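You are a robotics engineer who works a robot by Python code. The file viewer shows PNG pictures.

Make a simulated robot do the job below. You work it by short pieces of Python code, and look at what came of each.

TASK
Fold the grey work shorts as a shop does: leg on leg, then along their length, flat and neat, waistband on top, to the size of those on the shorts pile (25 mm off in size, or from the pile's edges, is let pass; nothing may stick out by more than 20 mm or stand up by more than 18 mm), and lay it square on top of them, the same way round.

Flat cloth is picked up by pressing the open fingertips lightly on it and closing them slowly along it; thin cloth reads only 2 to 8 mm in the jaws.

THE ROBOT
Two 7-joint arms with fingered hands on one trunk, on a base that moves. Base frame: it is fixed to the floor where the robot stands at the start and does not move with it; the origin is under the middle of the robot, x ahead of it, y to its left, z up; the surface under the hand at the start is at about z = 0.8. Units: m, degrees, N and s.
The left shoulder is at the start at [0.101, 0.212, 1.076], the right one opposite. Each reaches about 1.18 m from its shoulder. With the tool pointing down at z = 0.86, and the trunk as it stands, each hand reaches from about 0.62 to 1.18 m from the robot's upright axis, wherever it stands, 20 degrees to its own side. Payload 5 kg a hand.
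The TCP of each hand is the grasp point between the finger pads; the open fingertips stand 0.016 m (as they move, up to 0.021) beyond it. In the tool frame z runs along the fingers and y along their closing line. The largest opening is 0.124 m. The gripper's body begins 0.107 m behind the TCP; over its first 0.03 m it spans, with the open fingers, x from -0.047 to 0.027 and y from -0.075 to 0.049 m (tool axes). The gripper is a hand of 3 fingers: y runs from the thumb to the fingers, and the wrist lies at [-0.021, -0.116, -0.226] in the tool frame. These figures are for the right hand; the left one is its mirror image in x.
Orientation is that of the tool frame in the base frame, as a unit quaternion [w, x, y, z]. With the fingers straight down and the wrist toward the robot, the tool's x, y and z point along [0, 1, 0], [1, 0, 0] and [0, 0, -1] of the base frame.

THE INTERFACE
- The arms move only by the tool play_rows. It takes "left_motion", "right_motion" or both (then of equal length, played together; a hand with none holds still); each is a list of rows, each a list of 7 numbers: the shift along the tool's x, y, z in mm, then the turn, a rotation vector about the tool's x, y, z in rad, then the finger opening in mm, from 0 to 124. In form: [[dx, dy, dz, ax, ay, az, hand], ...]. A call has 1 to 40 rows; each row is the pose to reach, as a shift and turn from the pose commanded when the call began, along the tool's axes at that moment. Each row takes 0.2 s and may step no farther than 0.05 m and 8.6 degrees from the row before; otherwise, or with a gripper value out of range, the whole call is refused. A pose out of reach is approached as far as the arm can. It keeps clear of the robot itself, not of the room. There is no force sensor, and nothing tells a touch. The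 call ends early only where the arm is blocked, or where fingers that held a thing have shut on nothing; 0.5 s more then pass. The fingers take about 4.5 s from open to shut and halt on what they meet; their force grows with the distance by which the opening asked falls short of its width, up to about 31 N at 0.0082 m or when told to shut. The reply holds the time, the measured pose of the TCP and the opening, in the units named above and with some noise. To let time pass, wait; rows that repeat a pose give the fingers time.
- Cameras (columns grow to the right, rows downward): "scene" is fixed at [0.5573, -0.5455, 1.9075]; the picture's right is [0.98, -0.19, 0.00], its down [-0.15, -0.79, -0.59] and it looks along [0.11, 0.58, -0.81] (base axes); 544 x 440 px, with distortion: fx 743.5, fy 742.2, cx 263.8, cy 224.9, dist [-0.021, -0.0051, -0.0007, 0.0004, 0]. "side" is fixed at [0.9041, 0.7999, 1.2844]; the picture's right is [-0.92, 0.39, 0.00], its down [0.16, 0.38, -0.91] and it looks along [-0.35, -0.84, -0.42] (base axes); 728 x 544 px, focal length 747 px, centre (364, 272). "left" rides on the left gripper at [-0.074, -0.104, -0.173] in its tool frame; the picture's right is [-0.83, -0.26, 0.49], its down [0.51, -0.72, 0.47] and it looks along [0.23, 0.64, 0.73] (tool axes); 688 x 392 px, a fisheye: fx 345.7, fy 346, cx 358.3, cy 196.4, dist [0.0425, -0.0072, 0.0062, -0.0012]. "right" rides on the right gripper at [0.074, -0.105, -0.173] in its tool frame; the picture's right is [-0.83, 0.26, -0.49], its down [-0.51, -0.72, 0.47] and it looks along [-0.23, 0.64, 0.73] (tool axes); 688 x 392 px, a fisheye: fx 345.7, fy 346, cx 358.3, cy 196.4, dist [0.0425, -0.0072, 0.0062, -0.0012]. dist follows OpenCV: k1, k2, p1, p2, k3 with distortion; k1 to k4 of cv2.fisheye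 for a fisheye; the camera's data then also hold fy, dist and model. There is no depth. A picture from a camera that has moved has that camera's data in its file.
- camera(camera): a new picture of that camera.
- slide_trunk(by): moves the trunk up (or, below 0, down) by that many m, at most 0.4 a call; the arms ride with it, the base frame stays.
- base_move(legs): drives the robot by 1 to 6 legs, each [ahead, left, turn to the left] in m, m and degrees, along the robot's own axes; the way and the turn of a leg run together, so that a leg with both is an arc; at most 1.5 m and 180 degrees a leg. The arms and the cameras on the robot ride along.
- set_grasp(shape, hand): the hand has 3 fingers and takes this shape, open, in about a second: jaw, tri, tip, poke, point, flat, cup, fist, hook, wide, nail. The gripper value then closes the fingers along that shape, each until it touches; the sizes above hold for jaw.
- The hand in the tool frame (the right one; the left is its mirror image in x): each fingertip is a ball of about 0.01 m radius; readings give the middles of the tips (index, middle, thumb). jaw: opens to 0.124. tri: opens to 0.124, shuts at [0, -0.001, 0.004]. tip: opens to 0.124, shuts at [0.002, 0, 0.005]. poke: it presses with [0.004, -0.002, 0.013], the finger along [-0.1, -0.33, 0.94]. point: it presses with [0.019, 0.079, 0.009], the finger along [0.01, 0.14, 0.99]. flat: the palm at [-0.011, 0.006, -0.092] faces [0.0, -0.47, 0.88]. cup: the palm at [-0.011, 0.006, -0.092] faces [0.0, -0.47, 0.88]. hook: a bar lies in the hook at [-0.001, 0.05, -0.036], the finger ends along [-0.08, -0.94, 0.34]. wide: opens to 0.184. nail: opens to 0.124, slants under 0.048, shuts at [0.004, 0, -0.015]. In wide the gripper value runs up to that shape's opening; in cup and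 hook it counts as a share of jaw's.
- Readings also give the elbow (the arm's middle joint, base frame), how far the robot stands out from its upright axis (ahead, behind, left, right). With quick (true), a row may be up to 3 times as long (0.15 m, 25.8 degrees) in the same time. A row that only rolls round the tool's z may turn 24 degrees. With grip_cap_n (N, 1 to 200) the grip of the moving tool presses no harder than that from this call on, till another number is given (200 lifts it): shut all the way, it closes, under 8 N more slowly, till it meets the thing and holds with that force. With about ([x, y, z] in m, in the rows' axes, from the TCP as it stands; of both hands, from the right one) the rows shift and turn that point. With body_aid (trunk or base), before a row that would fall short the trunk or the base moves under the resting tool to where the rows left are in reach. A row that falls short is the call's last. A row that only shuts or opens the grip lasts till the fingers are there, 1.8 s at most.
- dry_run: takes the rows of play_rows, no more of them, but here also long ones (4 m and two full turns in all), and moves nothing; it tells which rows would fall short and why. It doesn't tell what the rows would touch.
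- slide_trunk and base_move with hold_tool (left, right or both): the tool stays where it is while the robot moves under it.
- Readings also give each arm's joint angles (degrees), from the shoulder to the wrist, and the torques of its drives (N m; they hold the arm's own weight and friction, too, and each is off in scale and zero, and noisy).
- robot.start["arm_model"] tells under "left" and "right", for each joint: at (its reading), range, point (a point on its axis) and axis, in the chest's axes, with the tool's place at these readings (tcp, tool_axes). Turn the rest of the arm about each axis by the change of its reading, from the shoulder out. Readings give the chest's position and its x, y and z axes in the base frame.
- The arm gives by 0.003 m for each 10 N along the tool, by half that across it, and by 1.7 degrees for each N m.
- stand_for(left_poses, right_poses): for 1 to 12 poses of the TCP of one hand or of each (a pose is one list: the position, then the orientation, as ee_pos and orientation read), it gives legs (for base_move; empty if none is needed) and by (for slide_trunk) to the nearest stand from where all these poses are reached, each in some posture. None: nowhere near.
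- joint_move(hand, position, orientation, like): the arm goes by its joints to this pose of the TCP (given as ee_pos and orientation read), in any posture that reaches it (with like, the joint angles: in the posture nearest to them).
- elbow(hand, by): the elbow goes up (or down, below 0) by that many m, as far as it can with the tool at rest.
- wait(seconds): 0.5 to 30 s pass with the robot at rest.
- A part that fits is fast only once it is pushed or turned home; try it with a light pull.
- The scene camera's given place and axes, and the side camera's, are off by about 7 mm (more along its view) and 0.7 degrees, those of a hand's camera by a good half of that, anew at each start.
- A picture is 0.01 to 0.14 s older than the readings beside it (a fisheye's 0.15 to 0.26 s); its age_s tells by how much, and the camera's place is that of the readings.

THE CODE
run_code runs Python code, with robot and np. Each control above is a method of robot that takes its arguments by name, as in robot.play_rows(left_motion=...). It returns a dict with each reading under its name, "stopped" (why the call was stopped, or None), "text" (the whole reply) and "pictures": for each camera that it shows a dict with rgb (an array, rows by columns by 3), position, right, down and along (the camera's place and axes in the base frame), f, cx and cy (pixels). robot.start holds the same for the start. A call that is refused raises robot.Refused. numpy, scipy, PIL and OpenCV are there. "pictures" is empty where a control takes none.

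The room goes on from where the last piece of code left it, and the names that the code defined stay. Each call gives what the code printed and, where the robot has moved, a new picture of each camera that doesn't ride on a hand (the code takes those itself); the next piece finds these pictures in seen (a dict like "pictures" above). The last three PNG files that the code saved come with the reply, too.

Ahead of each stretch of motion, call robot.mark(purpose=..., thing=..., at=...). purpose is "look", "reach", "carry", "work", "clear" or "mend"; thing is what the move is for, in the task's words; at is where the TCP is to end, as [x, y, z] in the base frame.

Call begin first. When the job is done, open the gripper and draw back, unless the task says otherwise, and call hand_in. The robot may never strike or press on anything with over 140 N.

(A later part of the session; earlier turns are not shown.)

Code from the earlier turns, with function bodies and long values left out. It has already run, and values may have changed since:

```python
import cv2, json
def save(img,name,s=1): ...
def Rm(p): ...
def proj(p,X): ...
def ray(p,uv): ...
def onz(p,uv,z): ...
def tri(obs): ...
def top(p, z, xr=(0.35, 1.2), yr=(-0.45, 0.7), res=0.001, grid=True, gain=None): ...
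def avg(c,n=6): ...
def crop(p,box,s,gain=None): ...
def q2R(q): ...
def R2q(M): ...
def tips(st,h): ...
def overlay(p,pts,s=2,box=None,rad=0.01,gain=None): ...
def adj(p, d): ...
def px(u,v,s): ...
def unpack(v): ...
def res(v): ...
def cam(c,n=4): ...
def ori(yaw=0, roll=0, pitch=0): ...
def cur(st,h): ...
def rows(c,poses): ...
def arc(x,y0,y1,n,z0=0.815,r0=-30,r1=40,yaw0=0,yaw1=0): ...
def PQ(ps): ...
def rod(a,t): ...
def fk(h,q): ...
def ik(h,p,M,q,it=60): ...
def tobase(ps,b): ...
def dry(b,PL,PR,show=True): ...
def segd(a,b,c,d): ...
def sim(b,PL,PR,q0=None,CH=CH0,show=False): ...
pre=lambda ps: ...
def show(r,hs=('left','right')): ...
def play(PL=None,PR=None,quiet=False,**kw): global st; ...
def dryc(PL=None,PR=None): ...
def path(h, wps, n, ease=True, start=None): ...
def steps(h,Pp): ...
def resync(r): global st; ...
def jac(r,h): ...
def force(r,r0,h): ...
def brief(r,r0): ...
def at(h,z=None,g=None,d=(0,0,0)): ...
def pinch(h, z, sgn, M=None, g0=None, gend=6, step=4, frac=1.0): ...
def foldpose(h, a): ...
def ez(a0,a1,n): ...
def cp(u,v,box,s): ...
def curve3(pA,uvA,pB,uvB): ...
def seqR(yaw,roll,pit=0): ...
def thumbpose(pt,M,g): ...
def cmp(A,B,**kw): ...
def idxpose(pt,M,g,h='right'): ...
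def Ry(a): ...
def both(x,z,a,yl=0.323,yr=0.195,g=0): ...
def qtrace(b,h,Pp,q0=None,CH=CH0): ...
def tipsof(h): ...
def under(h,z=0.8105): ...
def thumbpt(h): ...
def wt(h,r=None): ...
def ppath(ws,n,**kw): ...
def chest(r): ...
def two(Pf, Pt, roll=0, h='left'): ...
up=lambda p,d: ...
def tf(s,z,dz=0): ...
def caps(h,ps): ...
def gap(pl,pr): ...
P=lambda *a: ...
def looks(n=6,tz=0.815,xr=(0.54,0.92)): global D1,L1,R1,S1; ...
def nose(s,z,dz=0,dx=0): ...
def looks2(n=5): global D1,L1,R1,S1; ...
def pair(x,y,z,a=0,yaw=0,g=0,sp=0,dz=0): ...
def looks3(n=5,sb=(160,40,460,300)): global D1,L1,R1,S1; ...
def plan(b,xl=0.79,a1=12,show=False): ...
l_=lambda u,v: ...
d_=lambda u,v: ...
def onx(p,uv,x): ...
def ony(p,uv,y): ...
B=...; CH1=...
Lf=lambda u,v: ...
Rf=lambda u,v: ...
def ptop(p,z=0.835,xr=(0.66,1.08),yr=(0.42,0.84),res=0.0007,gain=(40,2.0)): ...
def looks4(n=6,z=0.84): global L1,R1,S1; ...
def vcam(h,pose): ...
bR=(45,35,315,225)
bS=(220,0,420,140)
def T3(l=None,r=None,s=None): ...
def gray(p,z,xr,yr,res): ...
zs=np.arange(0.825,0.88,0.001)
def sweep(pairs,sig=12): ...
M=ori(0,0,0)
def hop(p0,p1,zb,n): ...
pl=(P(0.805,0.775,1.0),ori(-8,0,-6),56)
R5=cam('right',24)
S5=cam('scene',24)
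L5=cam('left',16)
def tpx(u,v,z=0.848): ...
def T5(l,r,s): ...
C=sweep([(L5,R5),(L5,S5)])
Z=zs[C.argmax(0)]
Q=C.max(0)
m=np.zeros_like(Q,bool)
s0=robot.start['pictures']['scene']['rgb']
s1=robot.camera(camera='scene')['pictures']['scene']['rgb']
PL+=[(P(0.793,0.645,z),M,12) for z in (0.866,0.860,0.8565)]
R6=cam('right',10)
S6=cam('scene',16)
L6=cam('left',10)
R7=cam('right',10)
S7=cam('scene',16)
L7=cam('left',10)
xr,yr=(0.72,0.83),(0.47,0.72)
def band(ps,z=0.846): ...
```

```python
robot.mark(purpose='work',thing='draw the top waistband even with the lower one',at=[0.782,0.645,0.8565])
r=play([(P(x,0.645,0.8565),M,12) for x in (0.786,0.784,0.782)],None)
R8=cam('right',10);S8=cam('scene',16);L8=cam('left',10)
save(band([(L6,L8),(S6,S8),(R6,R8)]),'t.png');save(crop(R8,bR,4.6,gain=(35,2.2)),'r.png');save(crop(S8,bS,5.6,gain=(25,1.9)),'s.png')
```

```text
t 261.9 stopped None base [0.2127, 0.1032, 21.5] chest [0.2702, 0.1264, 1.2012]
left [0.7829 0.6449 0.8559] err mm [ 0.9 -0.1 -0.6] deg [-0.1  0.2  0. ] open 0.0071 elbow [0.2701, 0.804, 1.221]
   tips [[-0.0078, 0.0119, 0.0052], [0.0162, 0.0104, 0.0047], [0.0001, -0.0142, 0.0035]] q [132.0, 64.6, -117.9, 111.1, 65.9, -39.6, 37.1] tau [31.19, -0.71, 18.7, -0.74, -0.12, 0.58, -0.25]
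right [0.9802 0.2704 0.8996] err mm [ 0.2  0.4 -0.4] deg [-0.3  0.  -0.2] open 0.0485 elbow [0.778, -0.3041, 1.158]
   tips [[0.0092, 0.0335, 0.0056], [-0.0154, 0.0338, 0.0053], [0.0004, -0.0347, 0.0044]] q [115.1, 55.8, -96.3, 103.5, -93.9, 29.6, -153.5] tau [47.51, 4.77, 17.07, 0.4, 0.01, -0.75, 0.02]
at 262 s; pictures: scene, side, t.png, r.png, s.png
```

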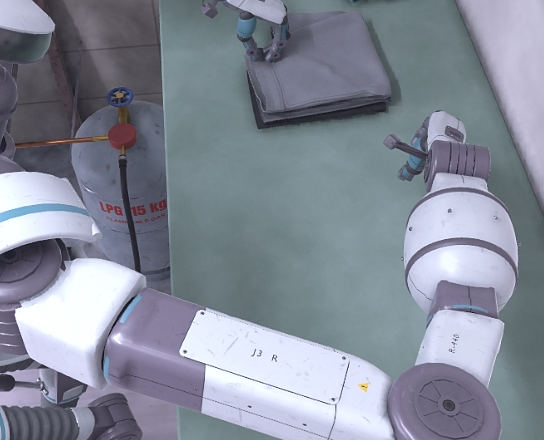

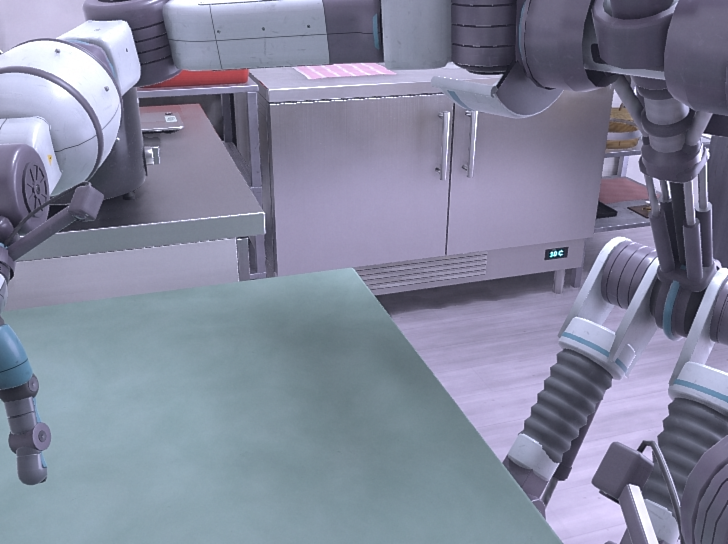

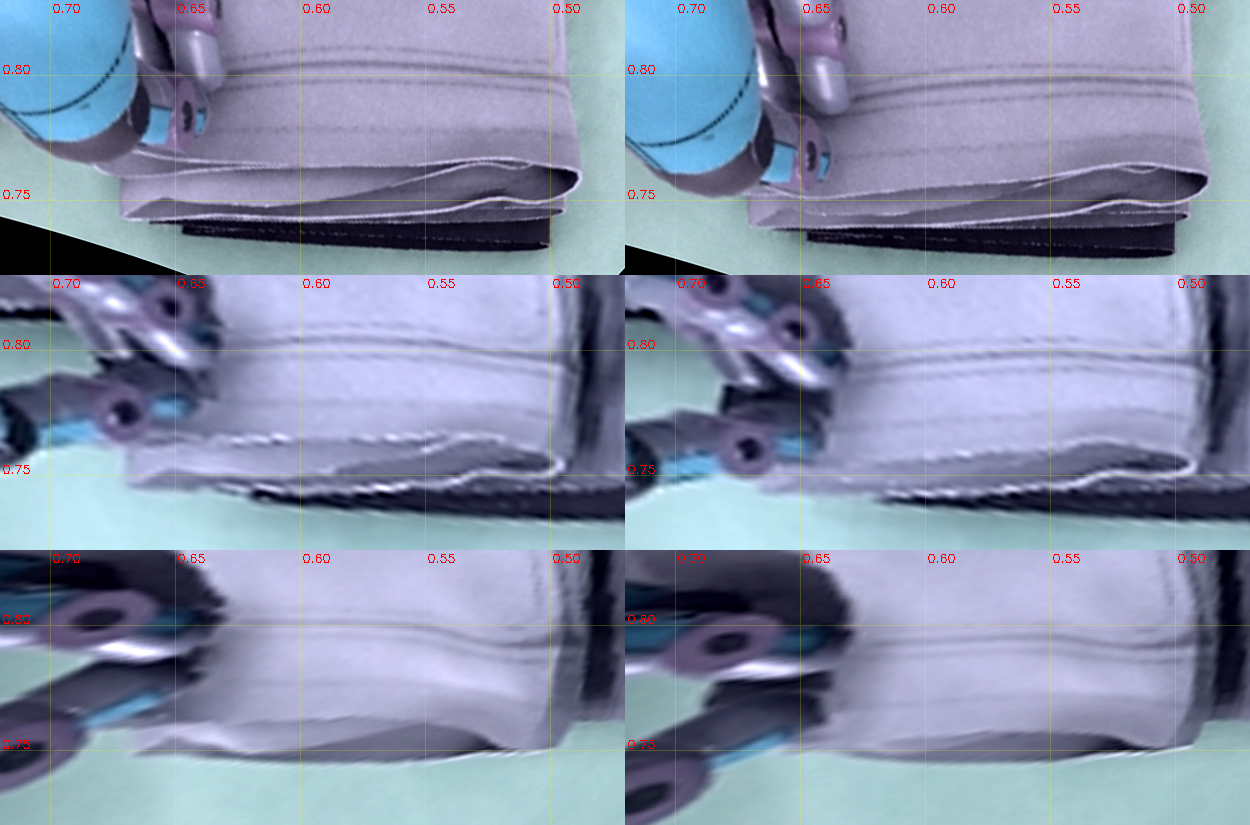

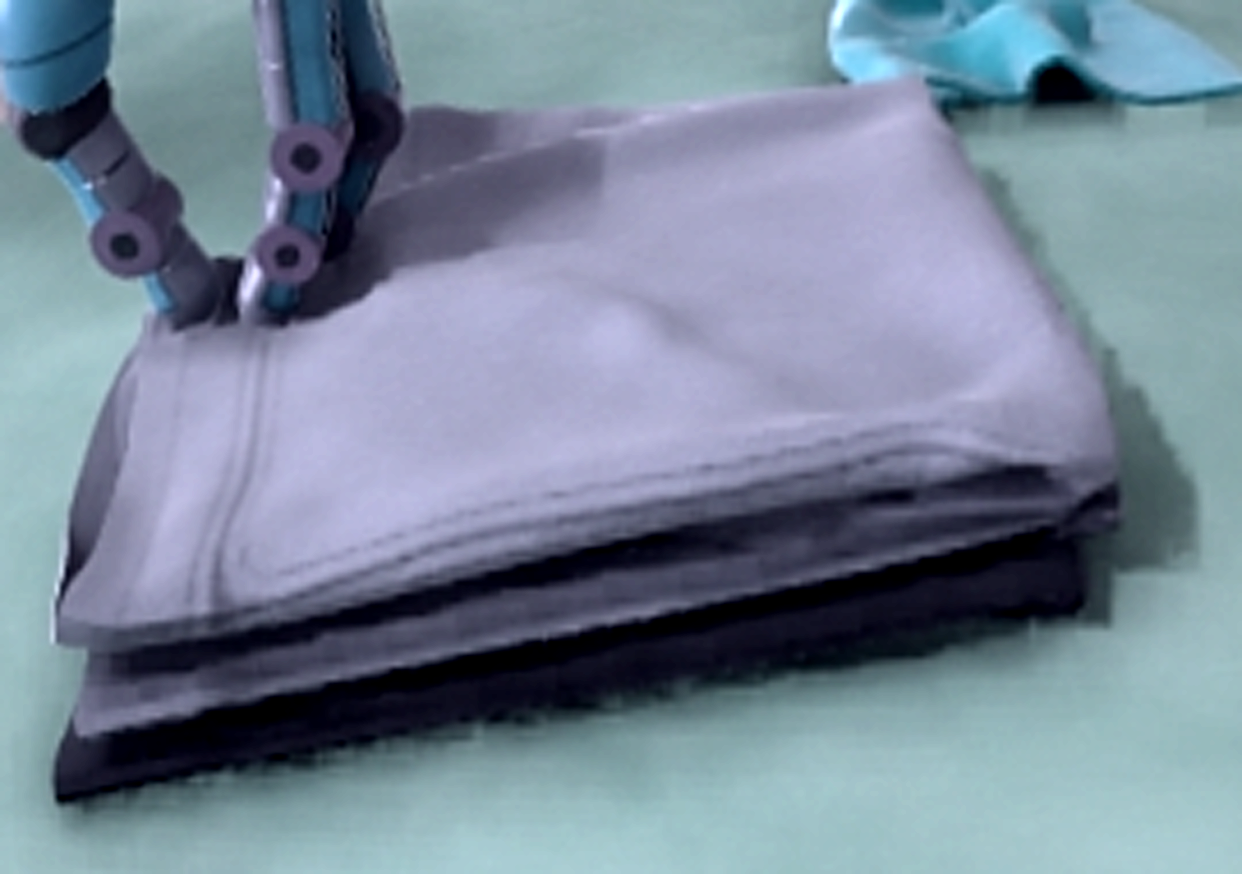

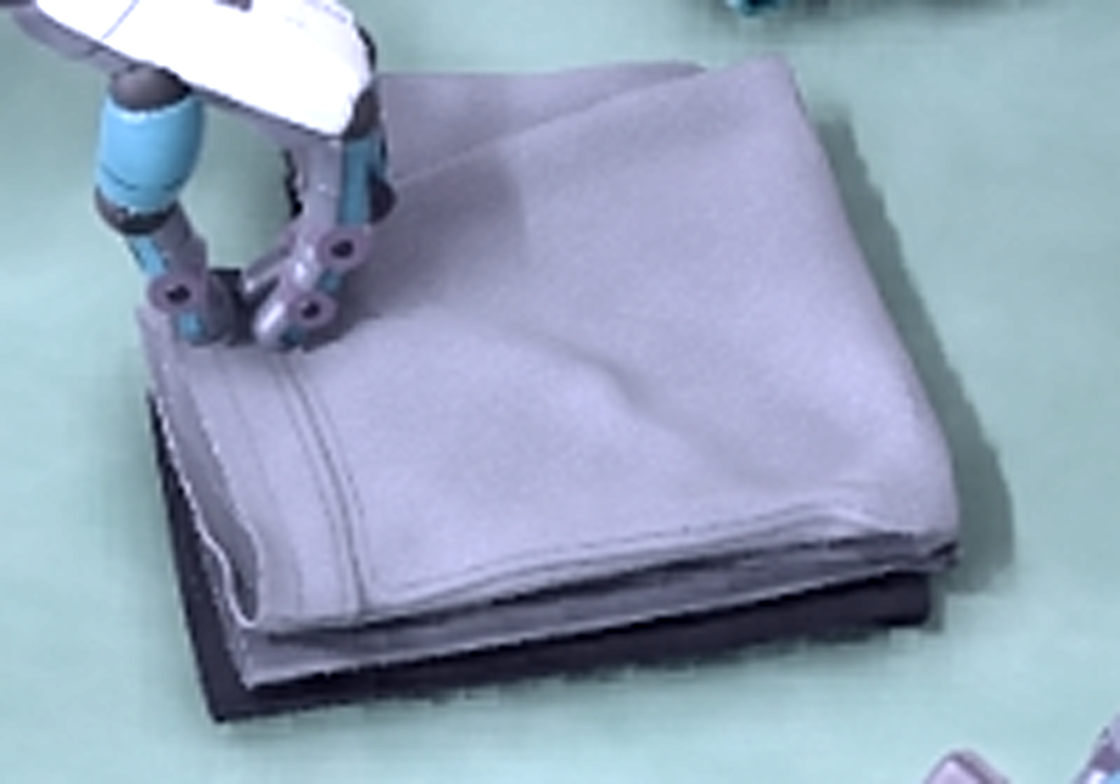

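```python
PL=[(P(0.782,0.645,z),M,12) for z in (0.862,0.875)]
PL+=path('left',[(P(0.785,0.66,0.92),ori(-1,0,-1),26),pl],9,start=PL[-1])
ok=dryc(PL,None);print(steps('left',PL))
robot.mark(purpose='clear',thing='folded grey work shorts on the shorts pile',at=[0.805,0.775,1.0])
r=play(PL,None)
R5o,S5o,L5o=R5,S5,L5
R5=cam('right',24);S5=cam('scene',24);L5=cam('left',16)
save(crop(R5,bR,4.6,gain=(35,2.2)),'r.png');save(crop(S5,bS,5.6,gain=(25,1.9)),'s.png');save(ptop(L5,0.848,res=0.0004,xr=(0.70,1.06),yr=(0.45,0.83),gain=(35,2.2)),'t.png')
```

```text
dry: every row is in reach
(np.float64(0.028), np.float64(1.7))
t 264.7 stopped None base [0.2127, 0.1032, 21.5] chest [0.2699, 0.1265, 1.2001]
left [0.8051 0.7757 0.9991] err mm [ 0.1  0.7 -0.9] deg [-0.3  0.  -0. ] open 0.0492 elbow [0.2751, 0.7988, 1.258]
   tips [[-0.0091, 0.0361, 0.0049], [0.0164, 0.0362, 0.005], [-0.0004, -0.0364, 0.0039]] q [139.9, 63.3, -111.0, 89.9, 101.8, -55.5, -5.8] tau [35.95, -6.15, 20.88, -3.44, 0.18, 0.98, -0.17]
right [0.9801 0.2706 0.8997] err mm [ 0.1  0.6 -0.3] deg [-0.2 -0.  -0.1] open 0.0485 elbow [0.7779, -0.3052, 1.1568]
   tips [[0.0092, 0.0335, 0.0056], [-0.0154, 0.0338, 0.0053], [0.0004, -0.0347, 0.0044]] q [115.1, 55.9, -96.1, 103.6, -93.9, 29.8, -153.4] tau [46.07, 5.32, 17.78, 1.43, 0.13, -0.76, -0.06]
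at 265 s; pictures: scene, side, r.png, s.png, t.png
```

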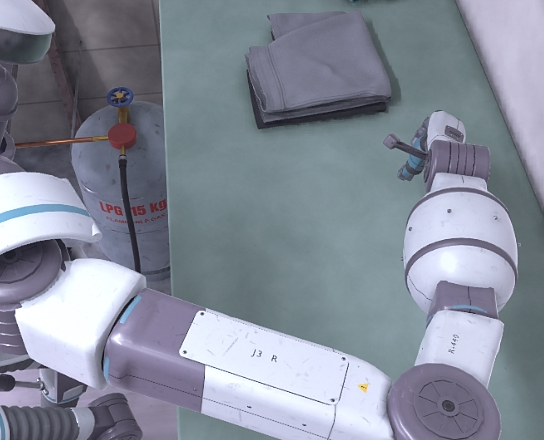

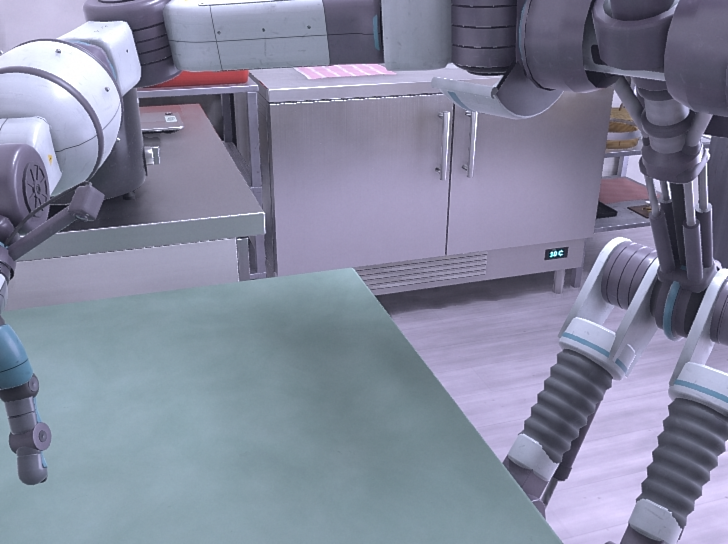

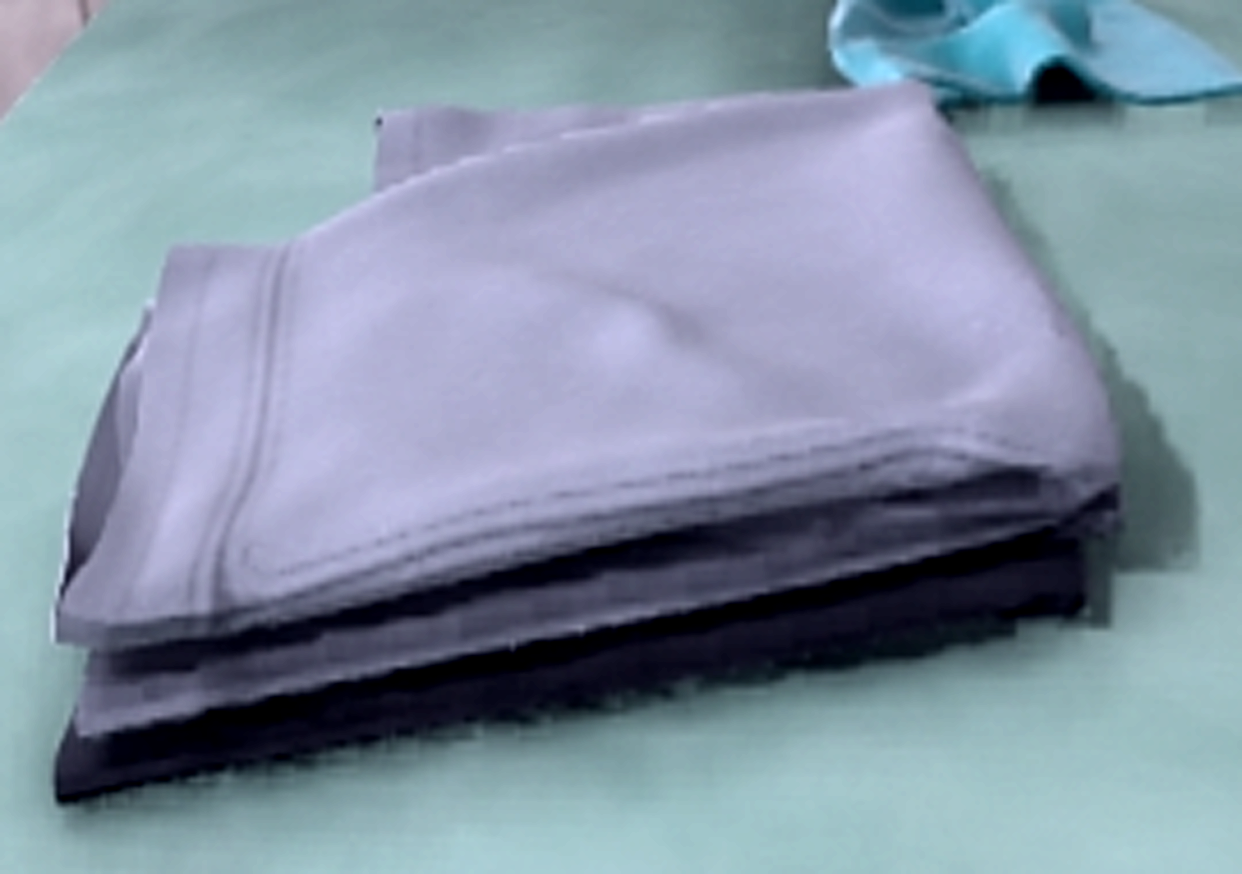

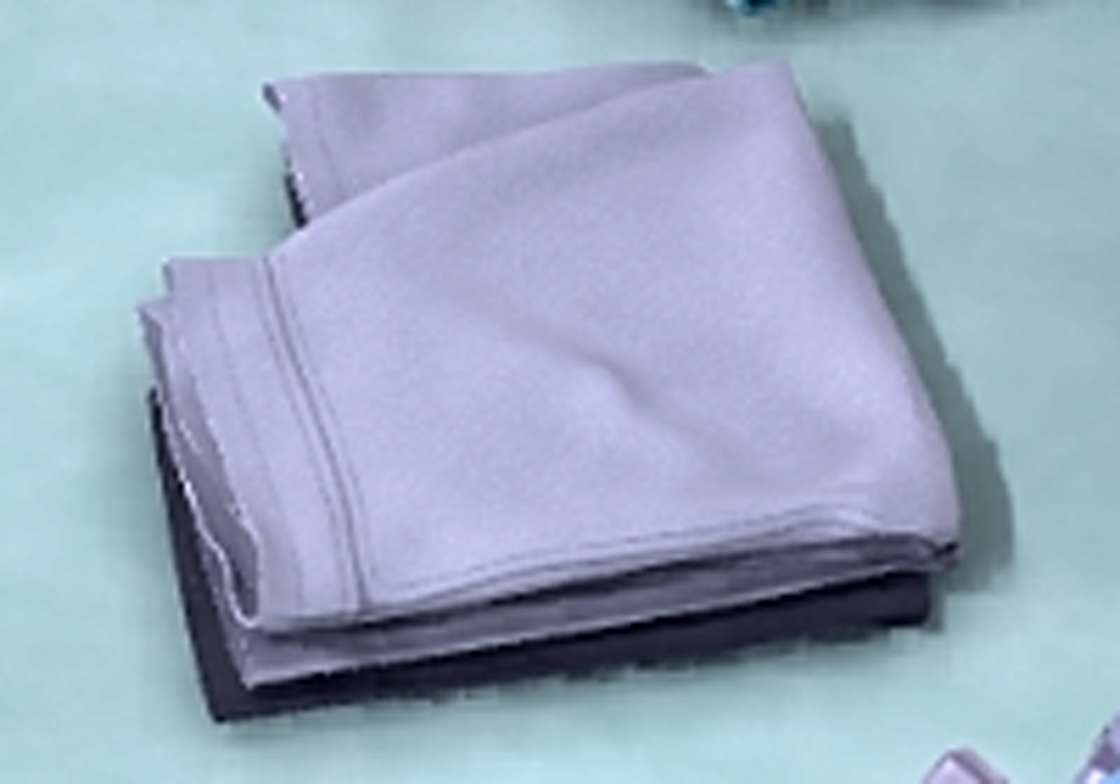

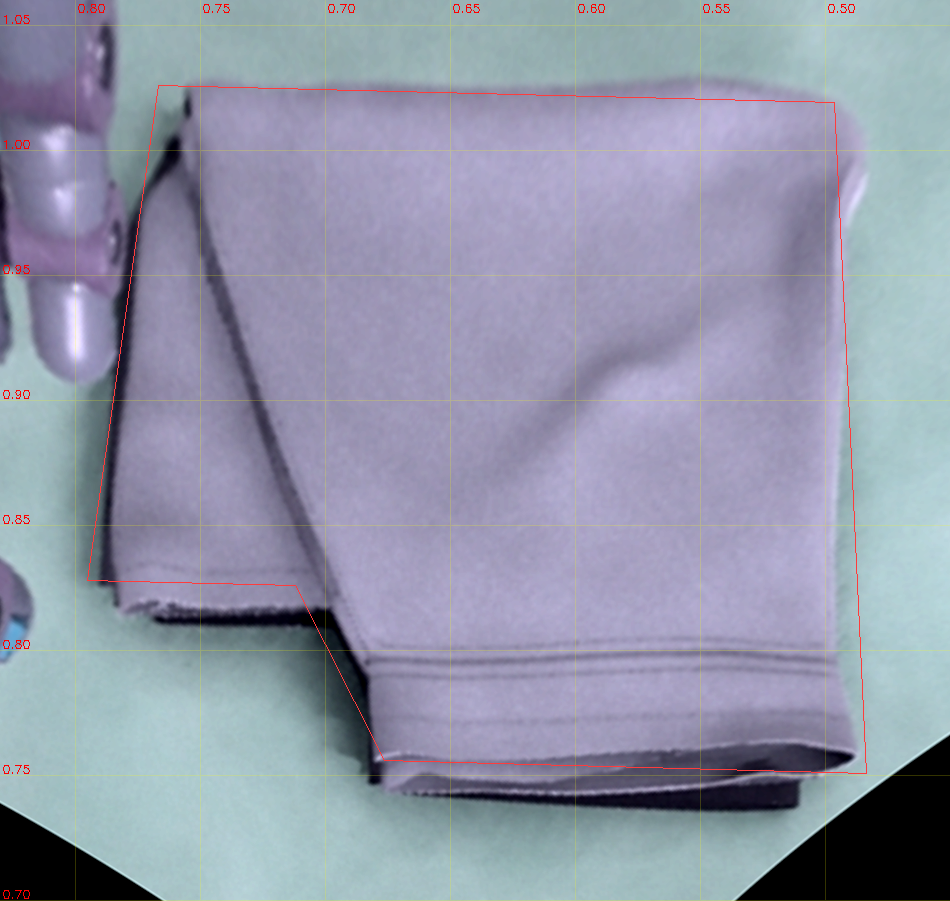

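Request:
hand_in()

```text
Handed in.
```

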